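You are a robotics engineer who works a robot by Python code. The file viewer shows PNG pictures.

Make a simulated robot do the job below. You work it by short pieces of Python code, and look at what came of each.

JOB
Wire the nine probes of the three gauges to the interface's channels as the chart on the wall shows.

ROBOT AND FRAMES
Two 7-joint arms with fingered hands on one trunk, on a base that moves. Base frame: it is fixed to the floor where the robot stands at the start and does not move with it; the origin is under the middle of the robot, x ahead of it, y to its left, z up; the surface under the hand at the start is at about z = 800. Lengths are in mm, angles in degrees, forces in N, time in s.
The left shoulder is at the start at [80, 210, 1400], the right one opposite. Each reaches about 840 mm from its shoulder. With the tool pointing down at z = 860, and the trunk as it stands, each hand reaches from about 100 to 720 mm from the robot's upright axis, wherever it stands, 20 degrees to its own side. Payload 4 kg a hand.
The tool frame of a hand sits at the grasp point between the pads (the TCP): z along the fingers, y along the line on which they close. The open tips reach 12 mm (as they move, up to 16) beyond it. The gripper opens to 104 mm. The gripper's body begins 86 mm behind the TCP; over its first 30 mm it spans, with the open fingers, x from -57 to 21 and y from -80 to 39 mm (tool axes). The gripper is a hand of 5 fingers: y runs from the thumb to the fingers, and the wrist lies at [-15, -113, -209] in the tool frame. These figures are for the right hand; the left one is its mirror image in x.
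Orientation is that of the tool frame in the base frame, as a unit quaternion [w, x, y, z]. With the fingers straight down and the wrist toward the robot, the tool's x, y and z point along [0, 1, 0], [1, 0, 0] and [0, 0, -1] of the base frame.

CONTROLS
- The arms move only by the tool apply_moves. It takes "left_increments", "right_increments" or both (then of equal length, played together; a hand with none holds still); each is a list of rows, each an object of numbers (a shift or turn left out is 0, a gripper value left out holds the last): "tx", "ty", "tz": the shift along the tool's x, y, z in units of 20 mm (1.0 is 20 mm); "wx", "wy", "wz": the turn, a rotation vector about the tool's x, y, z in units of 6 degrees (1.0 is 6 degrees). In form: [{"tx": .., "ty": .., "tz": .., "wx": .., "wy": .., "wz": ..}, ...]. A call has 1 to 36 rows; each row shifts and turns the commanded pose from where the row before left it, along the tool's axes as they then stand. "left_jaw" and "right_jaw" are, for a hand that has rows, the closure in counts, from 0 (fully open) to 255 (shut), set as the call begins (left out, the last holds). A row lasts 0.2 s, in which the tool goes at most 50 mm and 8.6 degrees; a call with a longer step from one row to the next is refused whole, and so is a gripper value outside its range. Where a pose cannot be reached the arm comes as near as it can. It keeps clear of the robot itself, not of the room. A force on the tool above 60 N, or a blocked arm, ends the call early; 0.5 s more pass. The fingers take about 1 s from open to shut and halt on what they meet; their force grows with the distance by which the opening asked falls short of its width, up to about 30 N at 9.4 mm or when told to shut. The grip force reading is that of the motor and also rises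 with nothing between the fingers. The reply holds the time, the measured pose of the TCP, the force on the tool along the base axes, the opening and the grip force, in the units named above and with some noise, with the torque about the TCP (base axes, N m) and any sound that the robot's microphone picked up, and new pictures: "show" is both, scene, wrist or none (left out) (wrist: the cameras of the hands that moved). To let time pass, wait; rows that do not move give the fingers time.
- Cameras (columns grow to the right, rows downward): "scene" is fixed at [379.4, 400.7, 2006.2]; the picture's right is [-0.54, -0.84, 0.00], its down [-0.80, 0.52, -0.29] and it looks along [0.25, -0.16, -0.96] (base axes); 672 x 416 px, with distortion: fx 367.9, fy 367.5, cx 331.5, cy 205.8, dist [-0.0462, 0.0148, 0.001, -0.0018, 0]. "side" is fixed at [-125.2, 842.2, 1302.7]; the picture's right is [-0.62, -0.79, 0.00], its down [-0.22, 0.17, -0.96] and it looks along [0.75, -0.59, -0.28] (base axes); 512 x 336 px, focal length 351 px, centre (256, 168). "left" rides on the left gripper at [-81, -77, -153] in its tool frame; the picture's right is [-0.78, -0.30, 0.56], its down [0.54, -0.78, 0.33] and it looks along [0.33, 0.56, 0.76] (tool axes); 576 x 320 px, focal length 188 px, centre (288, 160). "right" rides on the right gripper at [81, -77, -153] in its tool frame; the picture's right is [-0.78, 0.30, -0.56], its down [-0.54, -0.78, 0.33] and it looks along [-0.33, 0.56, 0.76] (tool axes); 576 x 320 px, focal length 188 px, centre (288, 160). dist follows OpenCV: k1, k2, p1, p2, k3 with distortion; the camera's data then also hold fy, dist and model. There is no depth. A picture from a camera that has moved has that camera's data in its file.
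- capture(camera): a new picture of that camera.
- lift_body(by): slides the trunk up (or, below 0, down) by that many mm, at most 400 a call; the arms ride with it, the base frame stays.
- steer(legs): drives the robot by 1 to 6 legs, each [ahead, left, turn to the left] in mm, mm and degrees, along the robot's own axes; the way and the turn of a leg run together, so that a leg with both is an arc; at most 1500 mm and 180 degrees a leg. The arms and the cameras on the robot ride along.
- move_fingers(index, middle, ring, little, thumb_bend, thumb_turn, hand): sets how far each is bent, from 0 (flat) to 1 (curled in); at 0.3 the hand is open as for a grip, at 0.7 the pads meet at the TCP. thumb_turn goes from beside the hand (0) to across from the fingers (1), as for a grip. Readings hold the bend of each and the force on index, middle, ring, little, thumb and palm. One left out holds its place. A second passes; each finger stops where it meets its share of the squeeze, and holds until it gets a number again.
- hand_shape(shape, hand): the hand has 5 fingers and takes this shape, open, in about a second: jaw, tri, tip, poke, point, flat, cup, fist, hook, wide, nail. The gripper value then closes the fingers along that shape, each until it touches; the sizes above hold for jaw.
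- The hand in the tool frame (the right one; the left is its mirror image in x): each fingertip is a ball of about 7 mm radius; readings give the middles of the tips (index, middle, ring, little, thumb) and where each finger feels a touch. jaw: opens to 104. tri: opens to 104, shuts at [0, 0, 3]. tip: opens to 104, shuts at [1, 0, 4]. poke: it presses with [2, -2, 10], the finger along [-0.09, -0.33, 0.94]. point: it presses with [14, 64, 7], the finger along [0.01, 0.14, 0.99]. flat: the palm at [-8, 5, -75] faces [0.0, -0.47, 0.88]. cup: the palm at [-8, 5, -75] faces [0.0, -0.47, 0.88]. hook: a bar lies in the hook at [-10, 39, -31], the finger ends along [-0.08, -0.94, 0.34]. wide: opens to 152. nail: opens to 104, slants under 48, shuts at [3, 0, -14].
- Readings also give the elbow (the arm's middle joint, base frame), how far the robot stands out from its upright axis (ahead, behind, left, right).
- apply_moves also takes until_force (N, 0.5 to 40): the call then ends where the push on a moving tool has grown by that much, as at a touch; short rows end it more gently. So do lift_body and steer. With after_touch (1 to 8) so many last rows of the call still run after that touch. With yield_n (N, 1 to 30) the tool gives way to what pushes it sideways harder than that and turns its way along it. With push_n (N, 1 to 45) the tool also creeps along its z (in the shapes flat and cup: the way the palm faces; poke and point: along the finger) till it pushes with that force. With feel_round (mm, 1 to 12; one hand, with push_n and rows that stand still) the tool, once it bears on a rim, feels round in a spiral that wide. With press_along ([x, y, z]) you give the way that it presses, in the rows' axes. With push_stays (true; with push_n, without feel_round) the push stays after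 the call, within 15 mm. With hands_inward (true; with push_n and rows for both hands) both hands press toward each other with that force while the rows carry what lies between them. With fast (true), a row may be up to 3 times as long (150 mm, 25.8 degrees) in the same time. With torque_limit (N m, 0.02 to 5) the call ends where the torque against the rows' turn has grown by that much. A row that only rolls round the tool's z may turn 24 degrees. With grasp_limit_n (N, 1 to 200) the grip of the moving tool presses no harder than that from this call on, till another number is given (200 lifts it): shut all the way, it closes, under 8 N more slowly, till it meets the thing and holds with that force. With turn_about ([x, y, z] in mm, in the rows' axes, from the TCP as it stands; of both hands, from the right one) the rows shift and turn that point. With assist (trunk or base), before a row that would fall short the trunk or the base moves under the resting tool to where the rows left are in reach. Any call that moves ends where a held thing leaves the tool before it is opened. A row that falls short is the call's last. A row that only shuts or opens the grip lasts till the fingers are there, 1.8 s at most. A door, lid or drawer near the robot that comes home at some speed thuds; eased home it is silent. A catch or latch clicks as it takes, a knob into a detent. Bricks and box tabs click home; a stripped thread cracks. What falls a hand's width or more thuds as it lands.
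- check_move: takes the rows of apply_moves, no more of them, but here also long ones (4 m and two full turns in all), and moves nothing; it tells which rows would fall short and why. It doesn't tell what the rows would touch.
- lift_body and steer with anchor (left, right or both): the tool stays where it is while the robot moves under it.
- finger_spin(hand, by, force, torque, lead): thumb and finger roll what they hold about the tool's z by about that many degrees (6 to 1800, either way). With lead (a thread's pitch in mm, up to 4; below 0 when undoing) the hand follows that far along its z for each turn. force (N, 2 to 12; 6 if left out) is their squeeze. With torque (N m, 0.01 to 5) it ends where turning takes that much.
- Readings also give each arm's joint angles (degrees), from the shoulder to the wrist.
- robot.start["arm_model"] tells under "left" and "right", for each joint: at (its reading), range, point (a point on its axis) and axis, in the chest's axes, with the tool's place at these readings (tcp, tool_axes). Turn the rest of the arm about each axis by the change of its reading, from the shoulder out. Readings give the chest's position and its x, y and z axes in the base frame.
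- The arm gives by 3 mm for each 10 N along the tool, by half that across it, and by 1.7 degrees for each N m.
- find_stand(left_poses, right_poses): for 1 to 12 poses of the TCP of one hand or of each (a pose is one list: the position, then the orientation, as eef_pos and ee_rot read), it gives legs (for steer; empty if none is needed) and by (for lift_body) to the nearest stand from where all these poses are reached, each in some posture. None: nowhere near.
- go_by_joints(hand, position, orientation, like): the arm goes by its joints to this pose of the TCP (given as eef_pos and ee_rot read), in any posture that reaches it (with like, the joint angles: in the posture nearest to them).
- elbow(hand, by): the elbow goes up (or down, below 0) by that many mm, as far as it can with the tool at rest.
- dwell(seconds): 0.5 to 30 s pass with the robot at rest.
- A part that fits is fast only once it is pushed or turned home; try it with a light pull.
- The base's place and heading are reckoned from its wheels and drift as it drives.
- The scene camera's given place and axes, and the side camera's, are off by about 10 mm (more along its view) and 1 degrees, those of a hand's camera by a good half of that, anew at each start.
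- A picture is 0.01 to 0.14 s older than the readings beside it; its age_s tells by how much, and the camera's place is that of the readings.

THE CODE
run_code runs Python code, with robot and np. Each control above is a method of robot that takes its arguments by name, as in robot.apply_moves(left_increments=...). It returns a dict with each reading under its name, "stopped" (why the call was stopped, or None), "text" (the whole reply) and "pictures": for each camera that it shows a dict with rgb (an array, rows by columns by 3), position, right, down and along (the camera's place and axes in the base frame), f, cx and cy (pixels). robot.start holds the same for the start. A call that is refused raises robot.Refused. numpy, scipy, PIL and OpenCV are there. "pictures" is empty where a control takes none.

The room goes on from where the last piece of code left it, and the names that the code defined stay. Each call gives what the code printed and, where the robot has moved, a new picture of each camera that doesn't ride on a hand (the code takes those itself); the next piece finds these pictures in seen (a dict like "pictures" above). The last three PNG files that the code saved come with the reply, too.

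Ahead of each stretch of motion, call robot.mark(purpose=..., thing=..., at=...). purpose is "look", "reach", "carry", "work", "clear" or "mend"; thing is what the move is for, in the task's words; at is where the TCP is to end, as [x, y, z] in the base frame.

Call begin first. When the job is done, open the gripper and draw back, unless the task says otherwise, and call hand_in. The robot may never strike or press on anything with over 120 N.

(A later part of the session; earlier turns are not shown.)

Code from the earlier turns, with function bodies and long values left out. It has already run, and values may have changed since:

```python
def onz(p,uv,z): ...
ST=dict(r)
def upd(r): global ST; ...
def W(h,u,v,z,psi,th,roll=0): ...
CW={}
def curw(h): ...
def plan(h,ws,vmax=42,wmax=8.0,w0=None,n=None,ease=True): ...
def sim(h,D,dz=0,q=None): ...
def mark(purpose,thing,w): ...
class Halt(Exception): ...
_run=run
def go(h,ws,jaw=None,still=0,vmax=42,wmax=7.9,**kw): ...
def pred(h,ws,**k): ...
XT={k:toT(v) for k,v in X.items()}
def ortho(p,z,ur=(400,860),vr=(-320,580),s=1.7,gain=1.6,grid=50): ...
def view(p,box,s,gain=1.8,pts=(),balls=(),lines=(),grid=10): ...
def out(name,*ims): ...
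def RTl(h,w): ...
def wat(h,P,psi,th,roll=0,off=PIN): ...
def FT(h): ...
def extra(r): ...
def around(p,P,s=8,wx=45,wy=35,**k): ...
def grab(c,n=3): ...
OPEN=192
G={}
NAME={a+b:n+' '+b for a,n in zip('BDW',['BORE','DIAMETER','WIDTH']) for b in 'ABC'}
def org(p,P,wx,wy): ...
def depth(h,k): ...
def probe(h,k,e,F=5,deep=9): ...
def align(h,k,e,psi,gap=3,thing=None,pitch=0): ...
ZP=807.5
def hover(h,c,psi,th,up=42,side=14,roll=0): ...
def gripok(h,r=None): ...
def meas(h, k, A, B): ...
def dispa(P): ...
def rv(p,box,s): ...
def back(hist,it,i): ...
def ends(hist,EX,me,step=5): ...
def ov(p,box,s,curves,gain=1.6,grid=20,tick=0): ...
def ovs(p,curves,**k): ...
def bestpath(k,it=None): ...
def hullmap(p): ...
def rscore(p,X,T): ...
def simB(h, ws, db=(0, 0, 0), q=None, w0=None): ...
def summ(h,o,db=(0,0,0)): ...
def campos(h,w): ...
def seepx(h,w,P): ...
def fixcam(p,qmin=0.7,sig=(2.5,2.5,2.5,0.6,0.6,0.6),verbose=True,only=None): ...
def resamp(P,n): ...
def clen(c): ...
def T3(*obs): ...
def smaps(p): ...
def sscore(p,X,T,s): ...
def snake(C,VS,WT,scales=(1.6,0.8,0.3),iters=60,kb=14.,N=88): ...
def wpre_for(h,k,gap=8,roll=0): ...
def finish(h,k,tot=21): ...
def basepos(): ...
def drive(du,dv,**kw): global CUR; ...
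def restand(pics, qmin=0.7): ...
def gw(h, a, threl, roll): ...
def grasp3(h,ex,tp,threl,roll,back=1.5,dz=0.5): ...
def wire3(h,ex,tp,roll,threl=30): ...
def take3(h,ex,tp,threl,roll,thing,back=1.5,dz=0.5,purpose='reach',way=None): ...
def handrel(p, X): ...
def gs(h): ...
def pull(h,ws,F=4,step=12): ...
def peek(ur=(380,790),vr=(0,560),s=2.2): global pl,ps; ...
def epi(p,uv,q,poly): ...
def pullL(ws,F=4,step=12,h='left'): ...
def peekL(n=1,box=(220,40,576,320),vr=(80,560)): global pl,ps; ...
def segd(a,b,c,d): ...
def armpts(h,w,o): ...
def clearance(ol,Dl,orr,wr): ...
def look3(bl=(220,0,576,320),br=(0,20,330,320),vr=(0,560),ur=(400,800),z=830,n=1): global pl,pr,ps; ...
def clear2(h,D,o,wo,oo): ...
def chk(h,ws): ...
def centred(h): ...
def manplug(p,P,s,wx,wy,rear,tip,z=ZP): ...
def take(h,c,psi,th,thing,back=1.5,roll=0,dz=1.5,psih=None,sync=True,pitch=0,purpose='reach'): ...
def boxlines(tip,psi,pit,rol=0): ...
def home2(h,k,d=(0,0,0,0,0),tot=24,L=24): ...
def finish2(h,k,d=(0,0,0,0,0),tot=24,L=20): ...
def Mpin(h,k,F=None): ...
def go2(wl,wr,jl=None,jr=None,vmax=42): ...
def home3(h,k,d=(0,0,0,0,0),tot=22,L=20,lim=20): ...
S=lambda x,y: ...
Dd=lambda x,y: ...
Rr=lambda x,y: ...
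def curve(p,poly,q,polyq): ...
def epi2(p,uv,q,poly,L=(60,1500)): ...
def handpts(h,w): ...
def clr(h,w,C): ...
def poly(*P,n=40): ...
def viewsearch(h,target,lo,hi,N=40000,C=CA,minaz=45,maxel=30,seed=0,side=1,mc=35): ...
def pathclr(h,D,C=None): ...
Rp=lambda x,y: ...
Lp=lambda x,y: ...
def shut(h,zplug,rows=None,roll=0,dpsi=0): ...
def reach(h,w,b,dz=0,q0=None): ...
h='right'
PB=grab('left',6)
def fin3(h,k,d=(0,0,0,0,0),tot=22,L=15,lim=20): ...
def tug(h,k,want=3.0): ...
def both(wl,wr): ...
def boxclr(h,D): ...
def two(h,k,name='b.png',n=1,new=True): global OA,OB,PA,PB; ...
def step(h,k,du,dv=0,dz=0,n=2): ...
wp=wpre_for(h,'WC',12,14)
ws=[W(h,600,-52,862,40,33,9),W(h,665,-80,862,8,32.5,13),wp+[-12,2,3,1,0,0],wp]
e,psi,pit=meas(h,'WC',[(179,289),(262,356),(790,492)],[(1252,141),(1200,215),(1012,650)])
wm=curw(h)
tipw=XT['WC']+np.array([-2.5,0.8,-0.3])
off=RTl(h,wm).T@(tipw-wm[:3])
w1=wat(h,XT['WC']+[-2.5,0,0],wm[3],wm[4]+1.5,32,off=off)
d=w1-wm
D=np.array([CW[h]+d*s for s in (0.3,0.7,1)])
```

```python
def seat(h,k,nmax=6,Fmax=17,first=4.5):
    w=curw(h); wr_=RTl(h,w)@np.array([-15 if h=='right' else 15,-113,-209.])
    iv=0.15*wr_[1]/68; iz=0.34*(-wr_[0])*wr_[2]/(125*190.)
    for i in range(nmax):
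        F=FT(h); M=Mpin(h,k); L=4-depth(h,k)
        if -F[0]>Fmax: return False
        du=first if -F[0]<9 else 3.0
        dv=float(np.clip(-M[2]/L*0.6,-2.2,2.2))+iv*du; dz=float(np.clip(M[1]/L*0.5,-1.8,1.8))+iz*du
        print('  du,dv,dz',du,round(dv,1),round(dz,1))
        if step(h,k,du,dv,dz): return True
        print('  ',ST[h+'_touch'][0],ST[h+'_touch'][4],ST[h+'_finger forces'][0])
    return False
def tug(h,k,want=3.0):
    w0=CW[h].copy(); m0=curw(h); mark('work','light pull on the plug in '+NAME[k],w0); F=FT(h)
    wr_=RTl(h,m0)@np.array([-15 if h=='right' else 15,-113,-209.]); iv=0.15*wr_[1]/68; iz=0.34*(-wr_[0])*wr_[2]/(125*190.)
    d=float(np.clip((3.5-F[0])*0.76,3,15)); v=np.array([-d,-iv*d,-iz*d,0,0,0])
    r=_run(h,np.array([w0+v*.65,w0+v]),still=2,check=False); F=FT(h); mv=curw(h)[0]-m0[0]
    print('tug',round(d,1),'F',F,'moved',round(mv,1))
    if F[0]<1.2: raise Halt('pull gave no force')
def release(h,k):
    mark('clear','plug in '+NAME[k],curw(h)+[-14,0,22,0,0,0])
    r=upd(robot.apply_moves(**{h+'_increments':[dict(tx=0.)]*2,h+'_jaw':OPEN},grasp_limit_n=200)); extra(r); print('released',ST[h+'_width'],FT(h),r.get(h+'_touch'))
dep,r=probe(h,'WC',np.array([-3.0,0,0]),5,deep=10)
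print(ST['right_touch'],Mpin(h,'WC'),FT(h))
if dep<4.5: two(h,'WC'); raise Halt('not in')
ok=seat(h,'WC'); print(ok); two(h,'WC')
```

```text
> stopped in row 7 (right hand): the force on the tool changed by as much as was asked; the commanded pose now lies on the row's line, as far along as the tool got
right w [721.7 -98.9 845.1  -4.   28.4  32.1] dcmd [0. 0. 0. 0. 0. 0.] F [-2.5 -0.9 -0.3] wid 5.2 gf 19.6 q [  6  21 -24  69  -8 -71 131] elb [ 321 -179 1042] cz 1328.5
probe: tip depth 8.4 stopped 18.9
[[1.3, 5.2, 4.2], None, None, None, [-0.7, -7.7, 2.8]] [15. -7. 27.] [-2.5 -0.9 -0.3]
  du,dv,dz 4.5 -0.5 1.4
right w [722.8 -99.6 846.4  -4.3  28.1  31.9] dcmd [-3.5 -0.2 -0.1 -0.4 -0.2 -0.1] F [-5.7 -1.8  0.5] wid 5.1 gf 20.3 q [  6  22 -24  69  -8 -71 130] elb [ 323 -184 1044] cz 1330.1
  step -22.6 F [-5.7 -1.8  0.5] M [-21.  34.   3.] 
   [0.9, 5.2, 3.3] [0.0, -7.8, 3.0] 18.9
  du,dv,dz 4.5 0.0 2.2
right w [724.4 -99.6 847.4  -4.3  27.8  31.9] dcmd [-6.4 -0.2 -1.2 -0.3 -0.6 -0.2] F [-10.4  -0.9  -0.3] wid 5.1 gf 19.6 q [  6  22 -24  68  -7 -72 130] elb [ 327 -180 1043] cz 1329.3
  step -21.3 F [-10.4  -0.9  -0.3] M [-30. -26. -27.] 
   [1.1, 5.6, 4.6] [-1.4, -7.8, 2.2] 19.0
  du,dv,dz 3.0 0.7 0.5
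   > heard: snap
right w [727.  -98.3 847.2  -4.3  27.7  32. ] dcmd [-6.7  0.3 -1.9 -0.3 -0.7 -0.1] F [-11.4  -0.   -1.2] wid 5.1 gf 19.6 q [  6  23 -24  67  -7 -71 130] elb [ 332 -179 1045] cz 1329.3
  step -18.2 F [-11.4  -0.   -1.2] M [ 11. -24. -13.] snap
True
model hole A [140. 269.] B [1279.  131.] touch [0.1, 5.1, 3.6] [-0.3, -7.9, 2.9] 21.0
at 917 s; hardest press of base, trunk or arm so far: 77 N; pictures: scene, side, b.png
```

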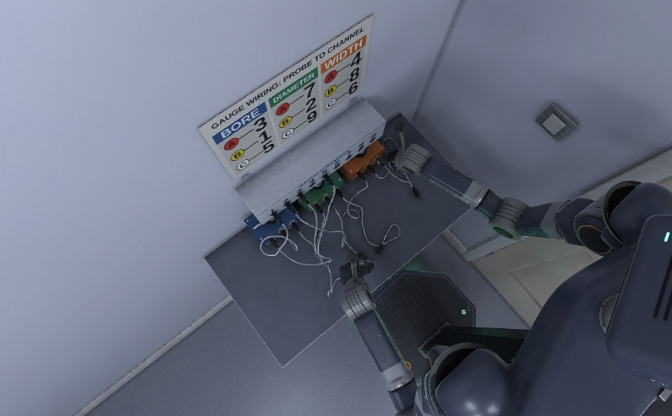

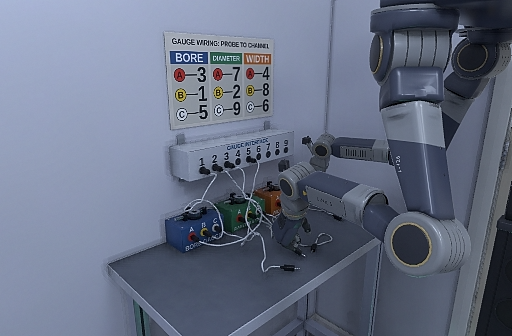

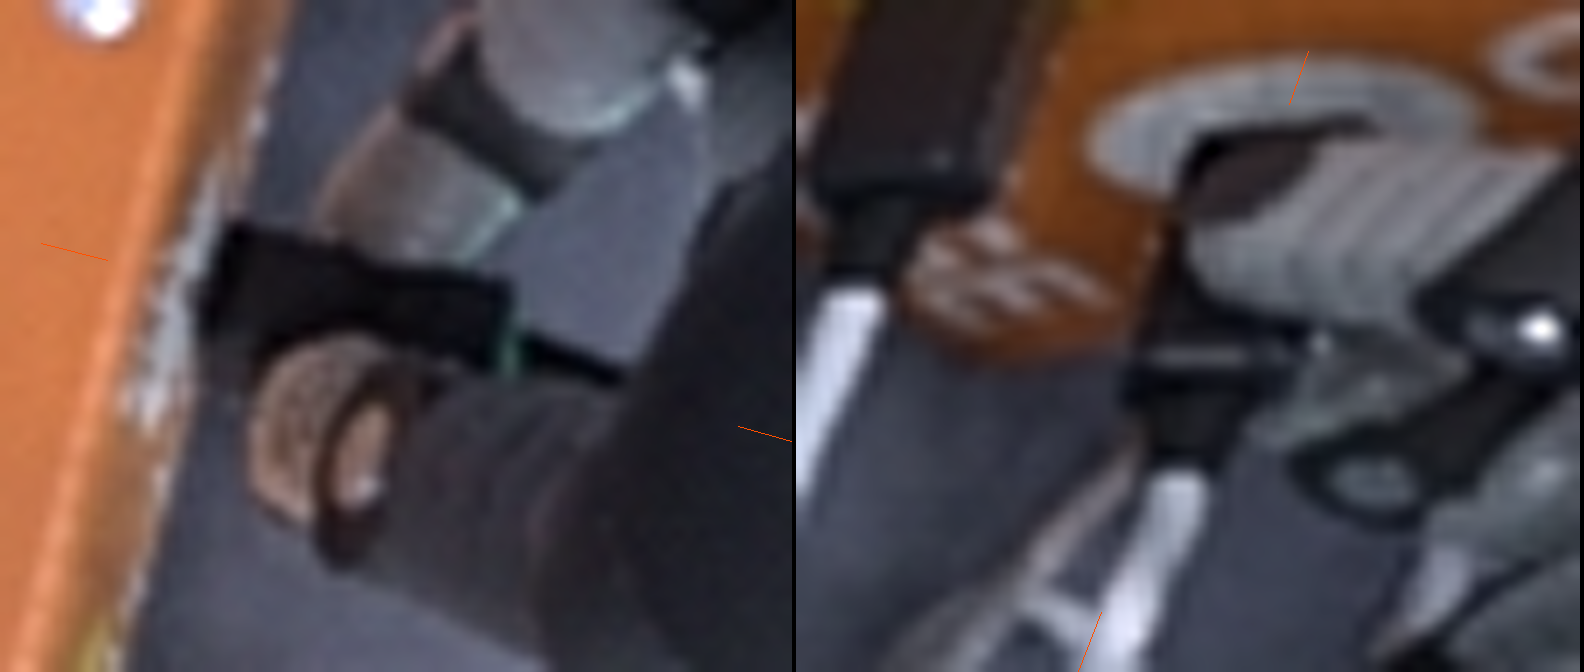

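```python
tug(h,'WC'); release(h,'WC')
pl=grab('left',3); ps=grab('scene',4); pd=grab('side',4)
out('a.png',view(pl,(230,0,576,320),3.1,gain=1.6)); out('b.png',ortho(ps,815,ur=(420,800),vr=(-300,400),s=2.1))
```

```text
right w [726.1 -98.8 847.6  -3.7  28.8  32.2] dcmd [3.6 0.1 2.2 0.3 0.5 0.1] F [ 4.5  1.5 -2.2] wid 5.0 gf 19.4 q [  6  21 -24  69  -8 -71 130] elb [ 323 -180 1042] cz 1330.6
tug 11.3 F [ 4.5  1.5 -2.2] moved -1.0
released 26.4 [-0.6 -0.  -0.2] None
at 920 s; hardest press of base, trunk or arm so far: 77 N; pictures: scene, side, a.png, b.png
```

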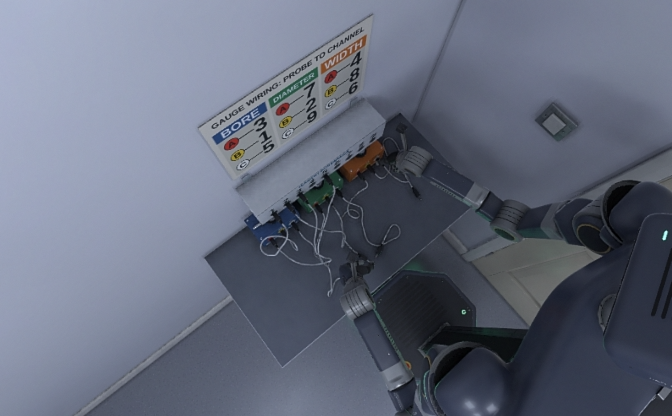

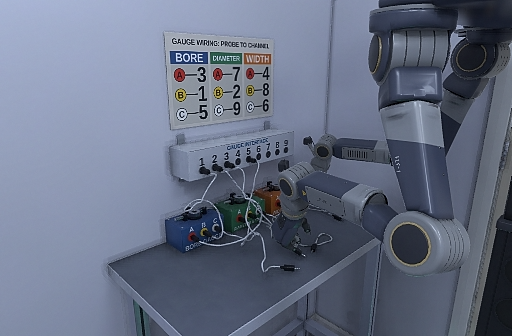

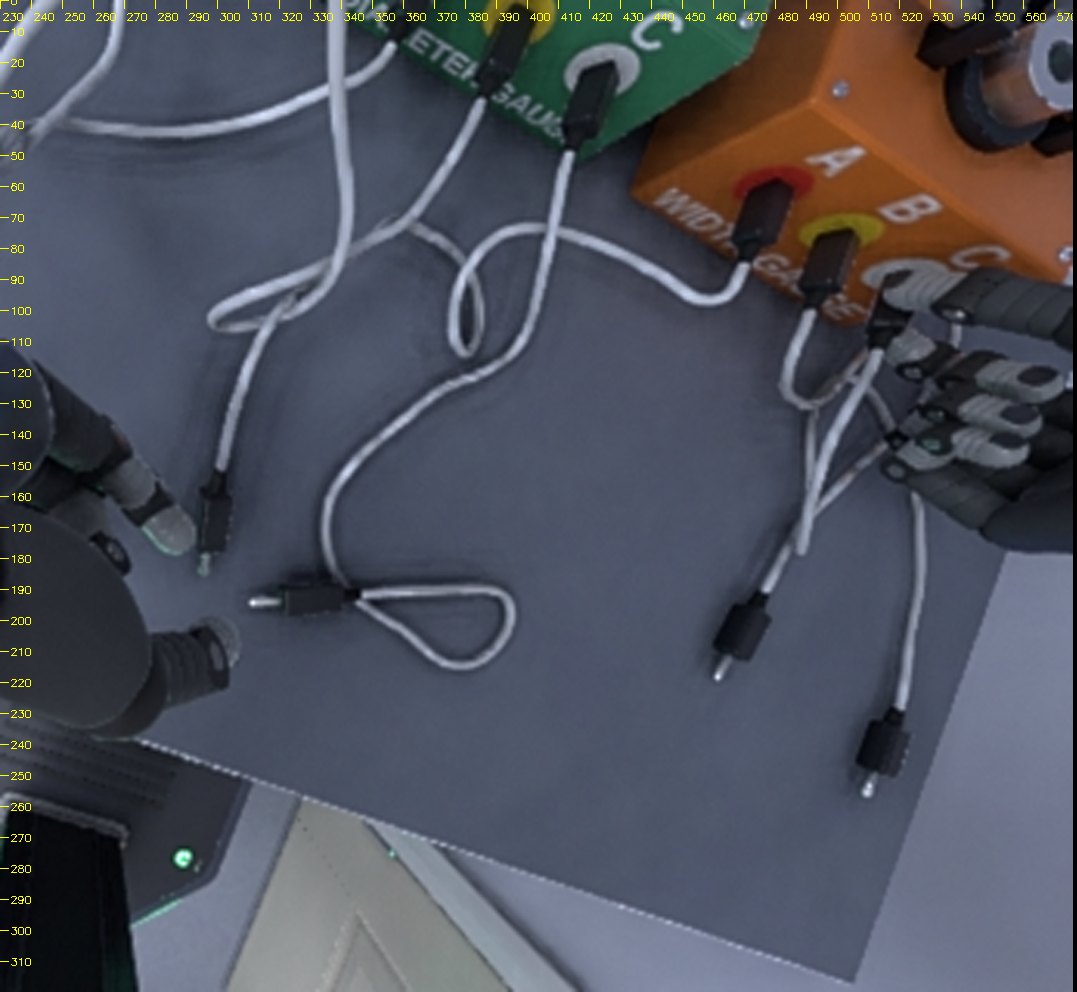

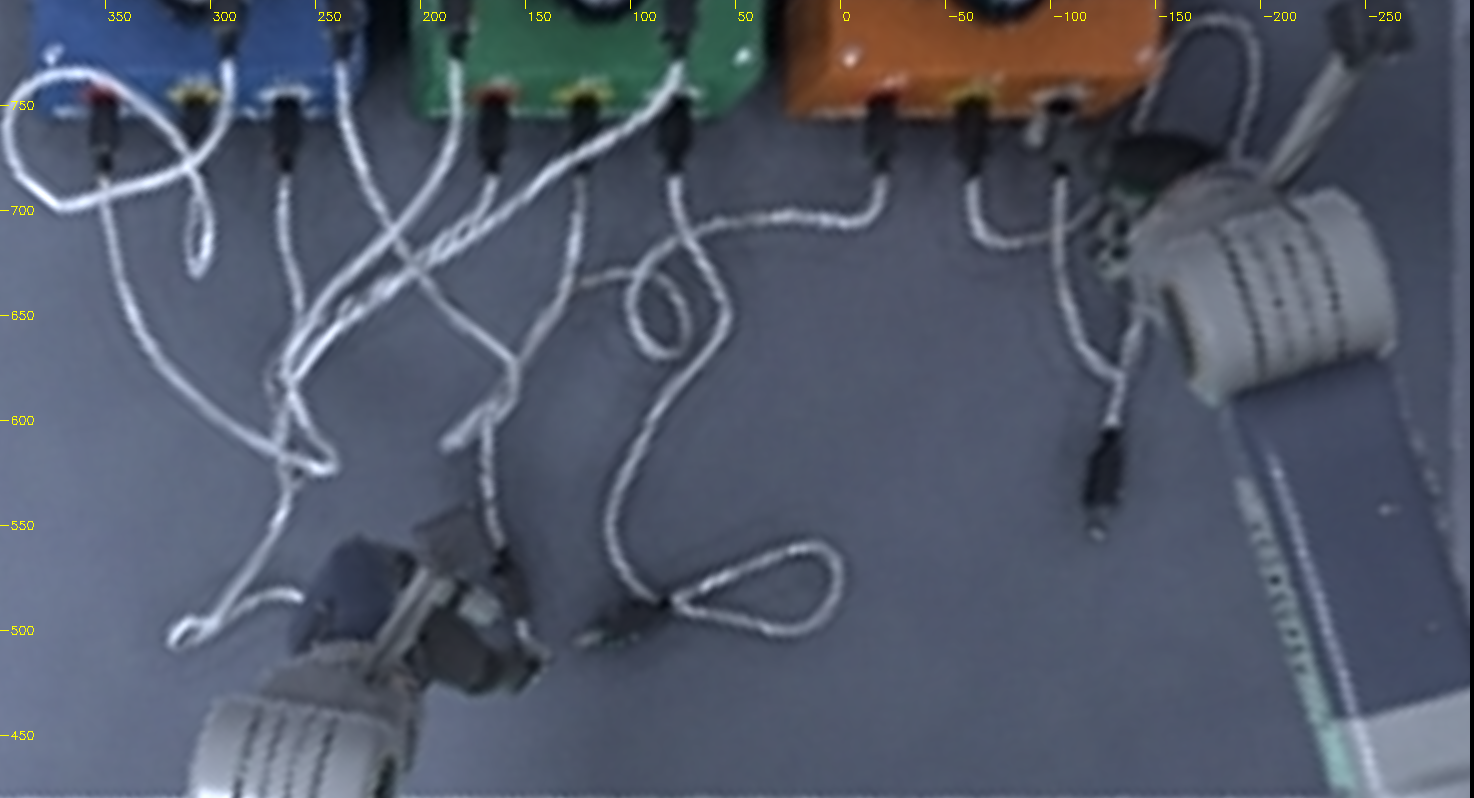

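```python
fixcam(pl); tipM=onz(pl,np.array([204/3.1+230,573/3.1]),806); neckM=onz(pl,np.array([220/3.1+230,472/3.1]),815); print(tipM,neckM)
cM=np.array([517,157,ZP]); wg,wh=hover('left',cM,-170,4,up=44,side=10); wh[5]=-10
wl=[W('left',498,165,878,-105,20,-24),wh]
wVR=W('right',690,-45,966,105,28,-12); w0=CW['right'].copy()
wr=[w0+[-14,-13,22,0,0,0],W('right',665,-115,925,35,28,15),wVR]
both(wl,wr); print(campos('right',wVR)[0],seepx('right',wVR,XT['I4']),pathclr('left',[wh,wh-[0,0,44,0,0,0]]))
```

```text
left 1 nz [-0.2 -0.1  0.   0.  -0.1 -0.1] rms 0.0
[497.1 148.7 806. ] [538.7 161.5 815. ]
18 L q[-43, 8, 46, 90, 22, -96, -79] err0 m19/19 elb[238, 226, 1031] 
   R q[24, 16, -23, 87, 45, -60, -14] err0 m55/35 elb[286, -197, 1036] elb vmin -197 wrist [ 576. -191. 1116.]
L [24, 19, 18, 18, 10, 7, 10, 18, 28, 30, 33, 36, 40, 42, 40, 38, 35, 33]
R [76, 91, 98, 104, 110, 114, 119, 123, 126, 129, 130, 130, 129, 127, 124, 121, 117, 115]
arms (267, 0, (1, 3), (1, 3)) box L [198, 191, 185, 180, 176, 174, 173, 173, 172, 168, 164, 162, 161, 161, 161, 161, 162, 163] R [23, 44, 47, 50, 56, 64, 72, 74, 76, 74, 63, 52, 42, 31, 22, 16, 9, 4]
[ 582.6  -74.1 1119.3] [174.  43. 235.] [(33, 0, 0, [547.0, 165.0, 822.0]), (16, 1, 0, [540.0, 162.0, 815.0])]
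at 920 s; hardest press of base, trunk or arm so far: 77 N; pictures: none, as the robot has not moved
```

```python
wVR=W('right',662,-62,966,105,28,-12); wr=[w0+[-14,-13,22,0,0,0],W('right',655,-120,925,35,28,15),wVR]
wl=[W('left',494,150,880,-105,20,-24),wh]
both(wl,wr); mark('reach',"WIDTH A's free plug",wg)
go2(wl,wr)
p=grab('left',2); pr=grab('right',3)
out('a.png',around(p,cM,12,50,38,gain=2.0,grid=0)); out('b.png',view(pr,(0,0,330,320),3.1,gain=1.6))
```

```text
18 L q[-43, 8, 45, 90, 22, -95, -79] err0 m20/20 elb[238, 226, 1031] 
   R q[25, 10, -20, 93, 45, -65, -18] err0 m50/35 elb[260, -185, 1031] elb vmin -185 wrist [ 548. -208. 1116.]
L [25, 22, 25, 22, 17, 18, 24, 33, 38, 41, 43, 46, 48, 49, 45, 41, 36, 33]
R [76, 93, 102, 109, 115, 120, 125, 130, 133, 136, 138, 139, 137, 135, 132, 129, 126, 124]
arms (258, 0, (1, 3), (1, 3)) box L [199, 193, 187, 183, 179, 177, 177, 177, 176, 171, 168, 165, 164, 164, 163, 163, 163, 163] R [23, 47, 53, 58, 65, 74, 81, 83, 84, 85, 75, 66, 57, 50, 43, 38, 37, 33]
left w [ 516.7  165.9  857.1 -169.7    4.   -10.1] dcmd [-0.8 -1.3 -0.1  0.3  0.  -0.1] F [-1.   0.4  0.8] wid 26.1 gf 0.0 q [-51   9  55  91  20 -96 -80] elb [ 236  220 1031] cz 1329.7
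right w [662.3 -62.  966.7 104.5  27.9 -12.3] dcmd [ 0.3  0.   0.7 -0.5 -0.1 -0.3] F [-0.1 -0.3  0.5] wid 26.0 gf 0.1 q [ 26  10 -20  94  45 -64 -18] elb [ 259 -185 1029] cz 1329.7
at 925 s; hardest press of base, trunk or arm so far: 77 N; pictures: scene, side, a.png, b.png
```

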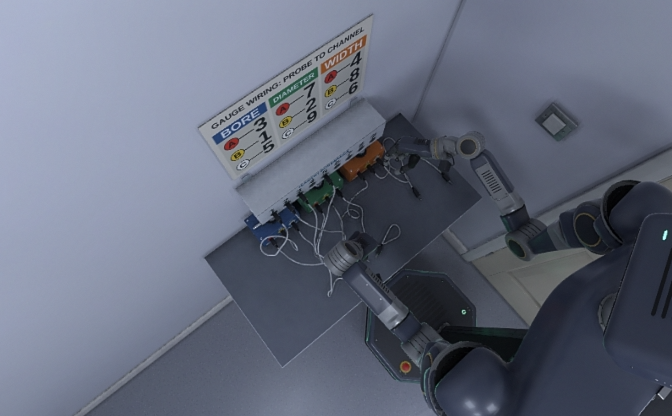

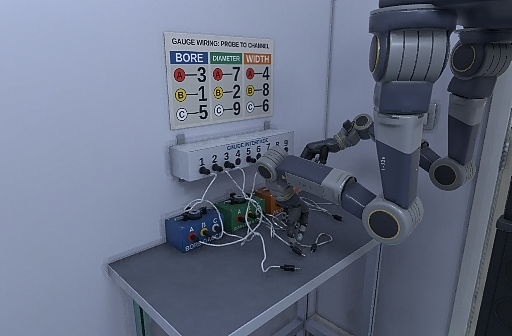

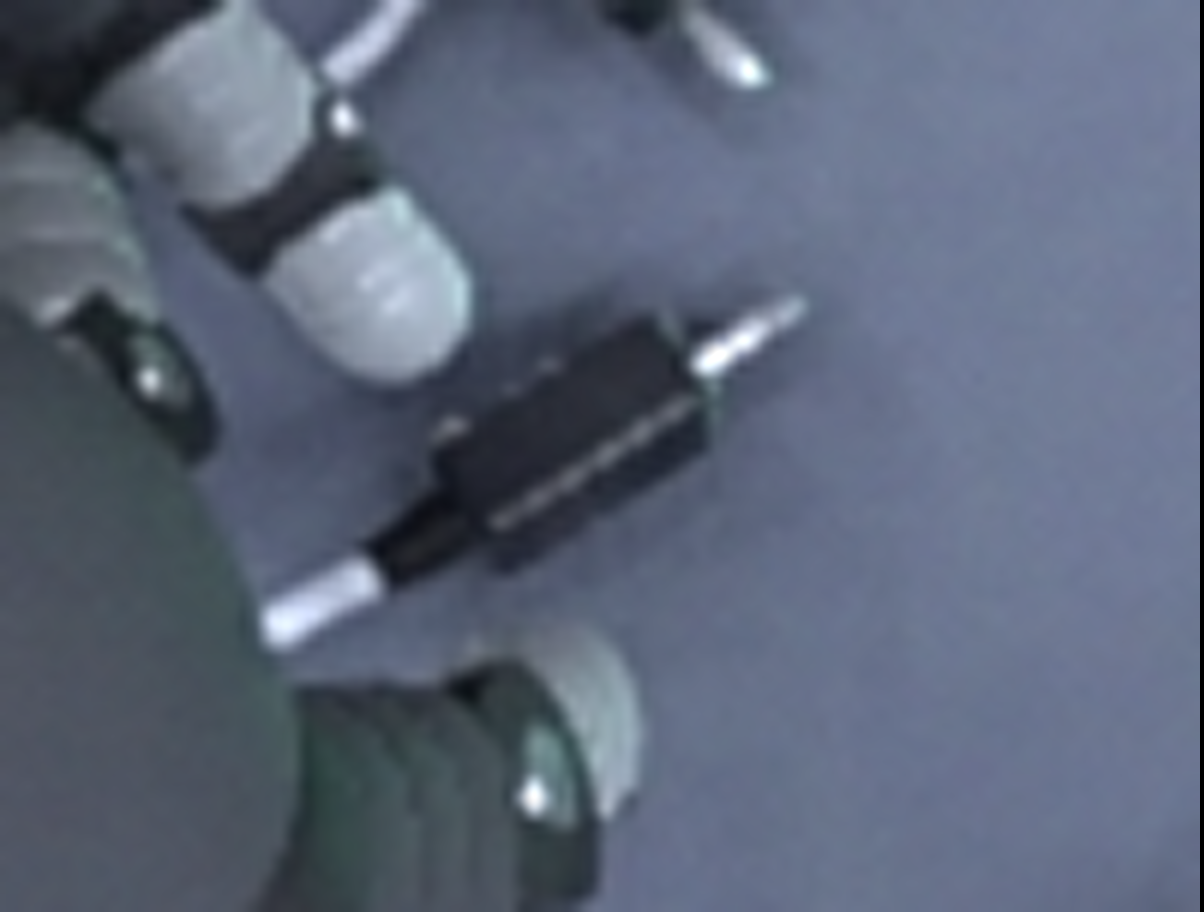

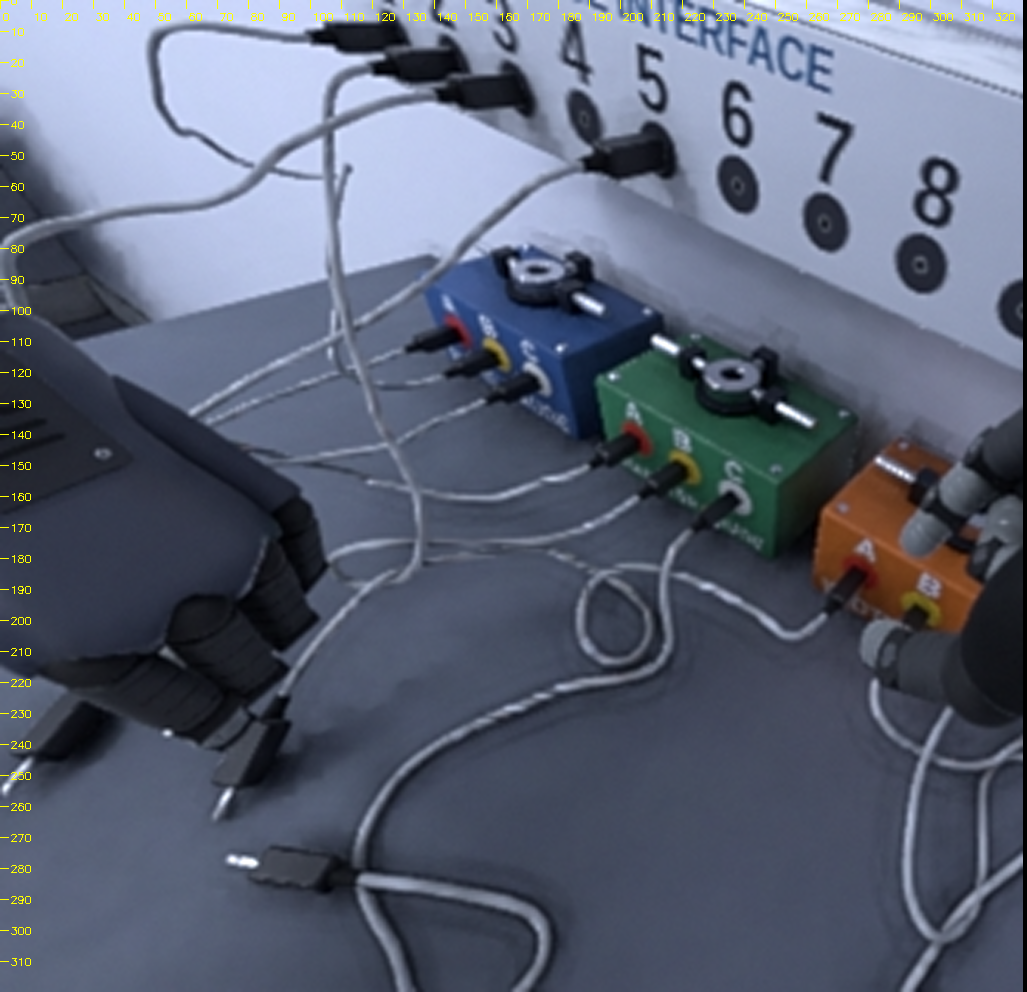

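```python
fixcam(pr); oL=org(p,cM,50,38)
Lp=lambda x,y:(p,np.array([x,y])/12+oL); Rp=lambda x,y:(pr,np.array([x,y])/3.1)
Tt=T3(Lp(806,302),Rp(217,820)); Te=T3(Lp(375,572),Rp(283,695)); d=Tt-Te; L=np.linalg.norm(d); d/=L
psi=np.degrees(np.arctan2(d[1],d[0])); pit=np.degrees(np.arcsin(d[2])); print(L,psi,pit,Tt-27.5*d)
out('a.png',around(p,cM,12,50,38,gain=2.4,grid=0,lines=boxlines(Tt,psi,pit,0)))
```

```text
right 6 nz [-1.3 -1.2  0.6  0.   0.  -0.1] rms 0.06
[495.4 147.1 800.3] [np.float64(1.4), np.float64(2.0)]
[538.1 163.9 824.1] [np.float64(0.9), np.float64(1.0)]
51.708419769429604 -158.46084987020478 -27.437009170116145 [518.1 156.1 812.9]
at 925 s; hardest press of base, trunk or arm so far: 77 N; pictures: a.png
```

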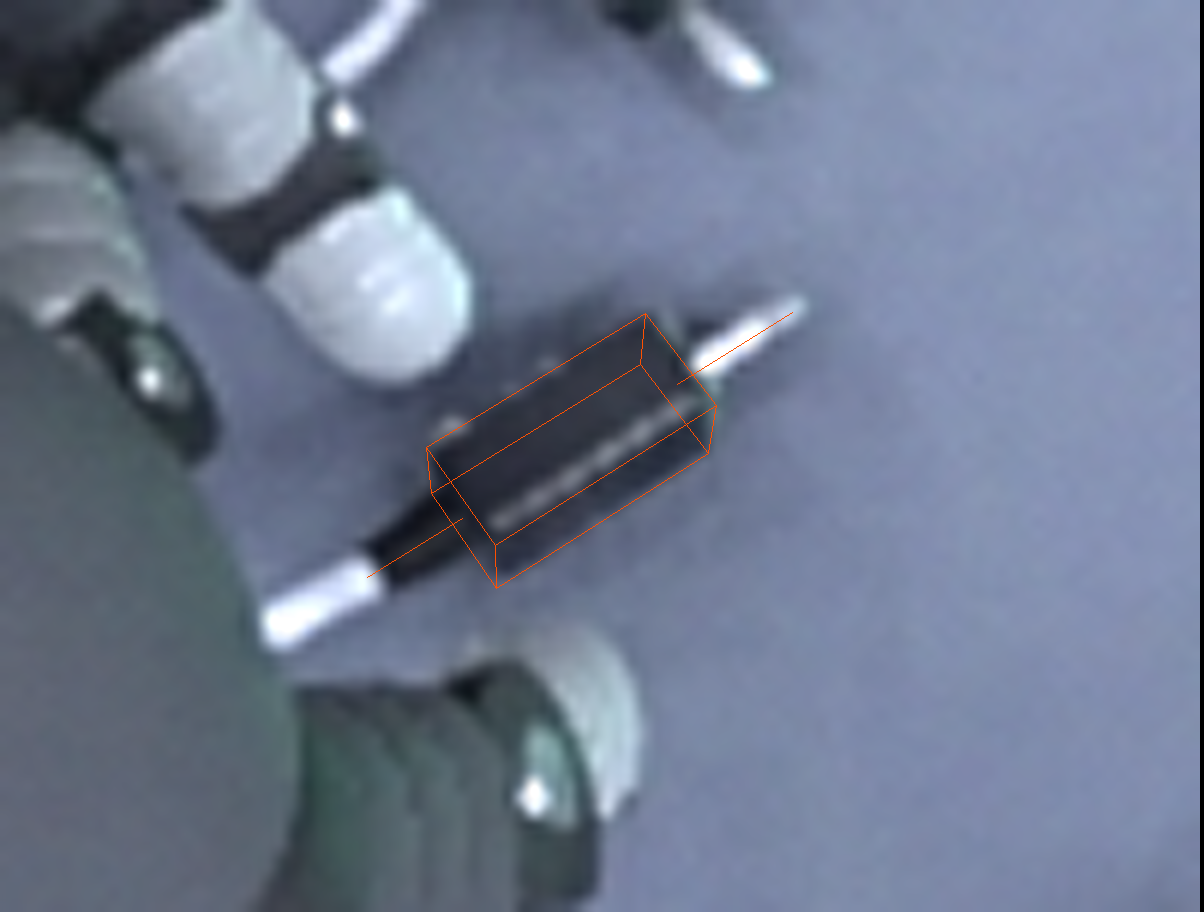

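```python
pl0=dict(pl); pl0['nz']=np.zeros(6)
L0=lambda x,y:(pl0,np.array([x/3.1+230,y/3.1]))
Tt=T3(Lp(806,302),L0(204,574),Rp(217,820)); Te=T3(Lp(375,572),L0(220,472),Rp(283,695))
T3(Lp(806,302),L0(204,574)); T3(Lp(375,572),L0(220,472))
for zt,ze in [(803,821),(803,823),(803,826)]:
    a=onz(p,Lp(806,302)[1],zt); b=onz(p,Lp(375,572)[1],ze); d=a-b; L=np.linalg.norm(d); d/=L
    print(zt,ze,round(L,1),np.round([np.degrees(np.arctan2(d[1],d[0])),np.degrees(np.arcsin(d[2]))],1),np.round(a-27.5*d,1))
```

```text
[495.7 146.9 800.4] [np.float64(1.6), np.float64(0.5), np.float64(1.7)]
[537.9 163.6 824.5] [np.float64(0.8), np.float64(0.4), np.float64(1.2)]
[495.7 144.2 791.4] [np.float64(0.1), np.float64(0.1)]
[537.8 163.  822.4] [np.float64(0.2), np.float64(0.2)]
803 821 51.2 [-160.8  -20.6] [517.5 155.7 812.7]
803 823 51.3 [-160.  -23.] [517.  155.9 813.7]
803 826 51.5 [-158.7  -26.5] [516.1 156.2 815.3]
at 925 s; hardest press of base, trunk or arm so far: 77 N; pictures: none, as the robot has not moved
```

```python
h='left'
take(h,np.array([517,155.9,813.4]),-160,-7,"WIDTH A's free plug",roll=-5,dz=0.3,pitch=-23)
w0=CW[h].copy()
ws=[w0+[-20,-6,22,-3,18,0],W(h,455,140,895,-166,38,-4),W(h,410,130,975,-166,48,-4)]
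pred(h,ws); chk(h,ws); print([a[0] for a in pathclr(h,plan(h,ws))])
p=grab(h,1); out('a.png',around(p,w0[:3],10,45,35,gain=2.2,grid=0))
```

```text
Traceback (most recent call last):
  File "code331", line 2, in <module>
    take(h,np.array([517,155.9,813.4]),-160,-7,"WIDTH A's free plug",roll=-5,dz=0.3,pitch=-23)
    ~~~~^^^^^^^^^^^^^^^^^^^^^^^^^^^^^^^^^^^^^^^^^^^^^^^^^^^^^^^^^^^^^^^^^^^^^^^^^^^^^^^^^^^^^^
  File "code234", line 7, in take
    mark(purpose,thing,wg)
    ~~~~^^^^^^^^^^^^^^^^^^
  File "code13", line 11, in mark
    def mark(purpose,thing,w): robot.mark(purpose=purpose,thing=thing,at=L(frT(w[:3])))
                                                                         ~^^^^^^^^^^^^
TypeError: 'numpy.float64' object is not callable
at 925 s; hardest press of base, trunk or arm so far: 77 N; pictures: none, as the robot has not moved
```

```python
def L(x): return [float(v) for v in x]
import dis,types
used={}
def gl(co):
    s={i.argval for i in dis.get_instructions(co) if i.opname in('LOAD_GLOBAL',)}
    for c_ in co.co_consts:
        if isinstance(c_,types.CodeType): s|=gl(c_)
    return s
for n_,f_ in list(globals().items()):
    if isinstance(f_,types.FunctionType) and f_.__code__.co_filename.startswith('code'):
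        for g_ in gl(f_.__code__):
            if g_ in globals() and len(g_)<=4 and not isinstance(globals()[g_],types.ModuleType): used.setdefault(g_,[]).append(n_)
for g_,v_ in sorted(used.items()): print(g_,type(globals()[g_]).__name__,v_[:6])
```

```text
ARM dict ['fk', 'ik', 'margin', 'bestik']
BOX list ['boxclr']
BX dict ['ovs']
CA ndarray ['pathclr']
CAL dict ['campose', 'BA', 'BA2']
CAMT dict ['vcam']
COL list ['ov']
CUR int ['BA2', '_g2', 'vc', 'drive', 'restand']
CW dict ['curw', 'plan', 'rows_of', 'brief', 'gojoints', 'run']
FT function ['brief', 'feel', 'release', 'take', 'tug', 'shut']
G dict ['take', 'wpre_for', 'inhand', 'shut', 'take3']
H dict ['bestpath']
HM dict ['fitplug']
Halt type ['go', 'lift', 'take', 'align', 'tug', 'plugin']
L function ['mark', 'gojoints']
LAY ndarray ['BA2']
LIM int ['shut']
LOG list ['upd']
Mpin function ['seat', 'home3', 'step']
NAME dict ['release', 'align', 'tug', 'plugin']
NO int ['ridge', 'rscore', 'smaps', 'sscore']
OA tuple ['pxa', 'dispa']
OB tuple ['two', 'pxb']
OBS list ['add', 'addsock', 'BA2']
OFF ndarray ['toT', 'frT']
OPEN int ['release']
PA dict ['two', 'meas', 'dispa']
PB dict ['two', 'meas']
PICS list ['grab']
PL dict ['trial']
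R2q function ['gojoints']
RT ndarray ['toT', 'frT', 'RTl', 'FT', 'Mpin']
RTl function ['wat', 'feel', 'align', 'tug', 'occl', 'seat']
Rot type ['campose', 'ik', 'q2R', 'R2q', 'pose2w', 'plan']
Rz function ['campose', 'setstand', 'toolT']
SK list ['autosock', 'BA2']
ST dict ['upd', 'pose', 'chest', 'sim', 'brief', 'lift']
TOBS list ['BA2']
U ndarray ['feel']
V ndarray ['findsock']
W function ['reach']
XT dict ['autosock', 'BA2', 'reltri', 'wpre_for', 'inhand', 'align']
YAW float64 ['graspR', 'basepos']
Z ndarray ['graspR', 'findsock', 'plugpts', 'fitplug', 'take', 'hover']
ZOBS list ['BA2']
ZP float ['fitplug', 'hover']
ZT float64 ['BA2', 'match']
_g2 function ['grab']
_run function ['go', 'take', 'align', 'tug', 'probe', 'home']
back function ['bestpath']
camR function ['campose']
clr function ['viewsearch', 'pathclr']
curw function ['brief', 'run', 'lift', '_run', 'feel', 'release']
dirv function ['plugpts', 'fitplug', 'take', 'inhand', 'fitheld', 'hover']
epi function ['curve']
feel function ['plugin']
fk function ['ik', 'sim', 'selfmotion']
frT function ['trial', 'w2pose', 'mark']
gl function ['gl']
grab function ['inhand', 'look', 'seeplug', 'plugin', 'two', 'finish']
gs function ['pull']
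gw function ['grasp3']
home function ['finish']
ik function ['bestik', 'track', 'trial', 'sim', 'selfmotion']
look function ['plugin']
mark function ['release', 'take', 'align', 'tug', 'take3']
oD tuple ['Dd']
oL tuple ['Lp']
oS tuple ['S']
onz function ['inhand', 'curve3', 'manplug']
org function ['two', 'manplug']
out function ['inhand', 'look', 'seeplug', 'two', 'peek', 'peekL']
ov function ['ovs']
p dict ['Lp']
pd dict ['Dd']
pl dict ['peek', 'peekL', 'look3']
pl0 dict ['L0']
plan function ['go', 'pred', 'simB', 'pull', 'pullL', 'chk']
pose function ['curw', '_g2', 'plugin', 'shut', 'depth']
pr dict ['look3', 'Rr', 'Rp']
proj function ['BA', 'ortho', 'samp', 'findsock', 'view', 'around']
ps dict ['S', 'peek', 'peekL', 'look3']
pxa function ['meas']
pxb function ['meas']
q2R function ['pose']
ray function ['onz', 'tri', 'onplane', 'intool', 'meas', 'match']
rng Generator ['bestik', 'beam']
rodr function ['fk', 'graspR']
samp function ['findsock']
segd function ['occl', 'clearance', 'clear2']
shut function ['take', 'take3']
sim function ['pred', 'simB', 'reach', 'both']
step function ['seat']
summ function ['both']
toT function ['pose2w', 'sim', 'brief', 'selfmotion', 'plugin', 'shut']
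tri function ['BA', 'BA2', 'reltri', 'T3']
tug function ['plugin', 'finish', 'finish2', 'fin3']
two function ['finish', 'finish2', 'fin3']
upd function ['gojoints', 'run', 'lift', '_run', 'feel', 'release']
vcam function ['vc']
view function ['around', 'ov', 'peek', 'peekL', 'look3']
wat function ['take', 'wpre_for', 'align', 'hover', 'occl', 'grasp3']
wire function ['inhand', 'seeplug']
at 925 s; hardest press of base, trunk or arm so far: 77 N; pictures: none, as the robot has not moved
```

```python
h='left'
take(h,np.array([517,155.9,813.4]),-160,-7,"WIDTH A's free plug",roll=-5,dz=0.3,pitch=-23)
w0=CW[h].copy()
ws=[w0+[-20,-6,22,-3,18,0],W(h,455,140,895,-166,38,-4),W(h,410,130,975,-166,48,-4)]
pred(h,ws); chk(h,ws); print([a[0] for a in pathclr(h,plan(h,ws))])
p=grab(h,1); out('a.png',around(p,w0[:3],10,45,35,gain=2.2,grid=0))
```

```text
left w [ 516.8  156.2  817.9 -160.    -6.6   -5.3] dcmd [-1.2  0.3 -0.   0.   0.4 -0.3] F [-0.   0.6  0.6] wid 26.1 gf 0.1 q [-63 -11  49  94  34 -65 -66] elb [ 181  310 1040] cz 1329.7
grip 5.7 [20.7, 0.1, 0.0, 0.0, 20.6, 0.0] [[-0.5, 5.4, 4.2], None, None, None, [0.3, -7.1, 3.0]] [ 0.  -0.7  0.3]
{'th': -6.641634730505948, 'dz': 0.7131411251131112, 'roll': -5, 'dpsi': 0.0} [515.6 157.8 814.7]
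pinch middle [-0.1 -0.8  3.6]
 pred left n 9 q [  56.9   20.   -69.2   92.1   74.7 -110.7  -28.5] err 0.0 minmargin 2 elb [ 261.7  346.  1045.8] elb vmin 198 elb zmin 1030 wrist [ 545.5  271.1 1111.4]
9 every row is in reach
[24, 35, 44, 41, 35, 33, 51, 78, 92]
at 929 s; hardest press of base, trunk or arm so far: 77 N; pictures: scene, side, a.png
```

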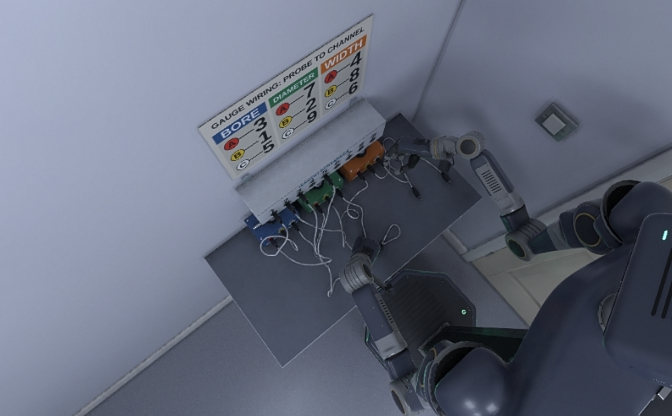

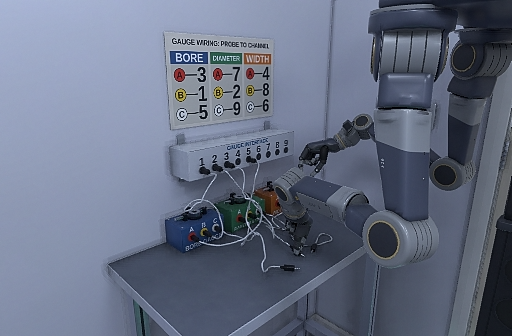

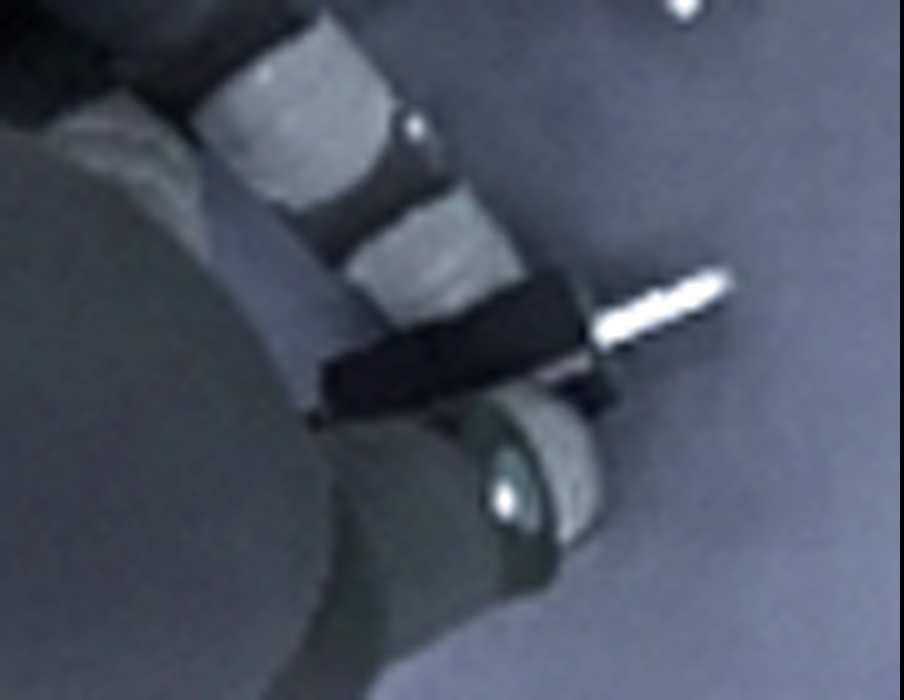

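```python
G[h]['back']=-0.5
for end in [W(h,415,125,945,-158,36,-14),W(h,420,110,940,-150,34,-16),W(h,410,130,930,-160,32,-18),W(h,430,100,960,-145,38,-14)]:
    ws=[w0+[-20,-6,22,0,16,-2],(w0+end)/2+[-6,0,0,0,8,0],end]; o=sim(h,plan(h,ws)); print(end,summ(h,o),np.round(np.linalg.norm(end[:3]-[600,168,845])))
```

```text
[ 415.  125.  945. -158.   36.  -14.] q[43, 7, -50, 101, 47, -113, -30] err0 m2/2 elb[232, 282, 1031] 215.0
[ 420.  110.  940. -150.   34.  -16.] q[-53, 3, 49, 103, 36, -112, -29] err0 m3/3 elb[217, 242, 1030] 212.0
[ 410.  130.  930. -160.   32.  -18.] q[39, 5, -48, 101, 39, -113, -33] err0 m2/2 elb[227, 275, 1030] 212.0
[ 430.  100.  960. -145.   38.  -14.] q[-50, 5, 49, 104, 39, -112, -23] err0 m3/3 elb[223, 235, 1030] 216.0
at 929 s; hardest press of base, trunk or arm so far: 77 N; pictures: none, as the robot has not moved
```

```python
end=W(h,395,120,895,-160,24,-4)
ws=[w0+[-20,-6,20,0,14,0],W(h,450,137,865,-161,20,-4),end]; o=sim(h,plan(h,ws)); print(summ(h,o))
mark('work',"draw slack of WIDTH A's lead",end)
r=pullL(ws,F=4,step=14,h=h)
pr=grab('right',2); out('b.png',view(pr,(0,0,330,320),3.1,gain=1.6)); p=grab(h,1); out('a.png',around(p,curw(h)[:3],10,45,35,gain=2.2,grid=0))
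```

```text
q[-60, -15, 47, 105, 51, -91, -45] err0 m24/19 elb[167, 326, 1044]
left w [ 393.9  118.2  893.6 -160.2   23.6   -3.7] dcmd [-1.1 -1.8 -1.4 -0.2 -0.4  0.3] F [-0.1  0.4 -0.4] wid 5.7 gf 19.5 q [-60 -16  46 106  51 -90 -44] elb [ 165  331 1048] cz 1329.2
[20.3, 0.0, 0.0, 0.1, 20.2, 0.0] [[-0.8, 6.8, 3.6], None, None, None, [0.2, -7.0, 3.0]]
at 936 s; hardest press of base, trunk or arm so far: 77 N; pictures: scene, side, b.png, a.png
```

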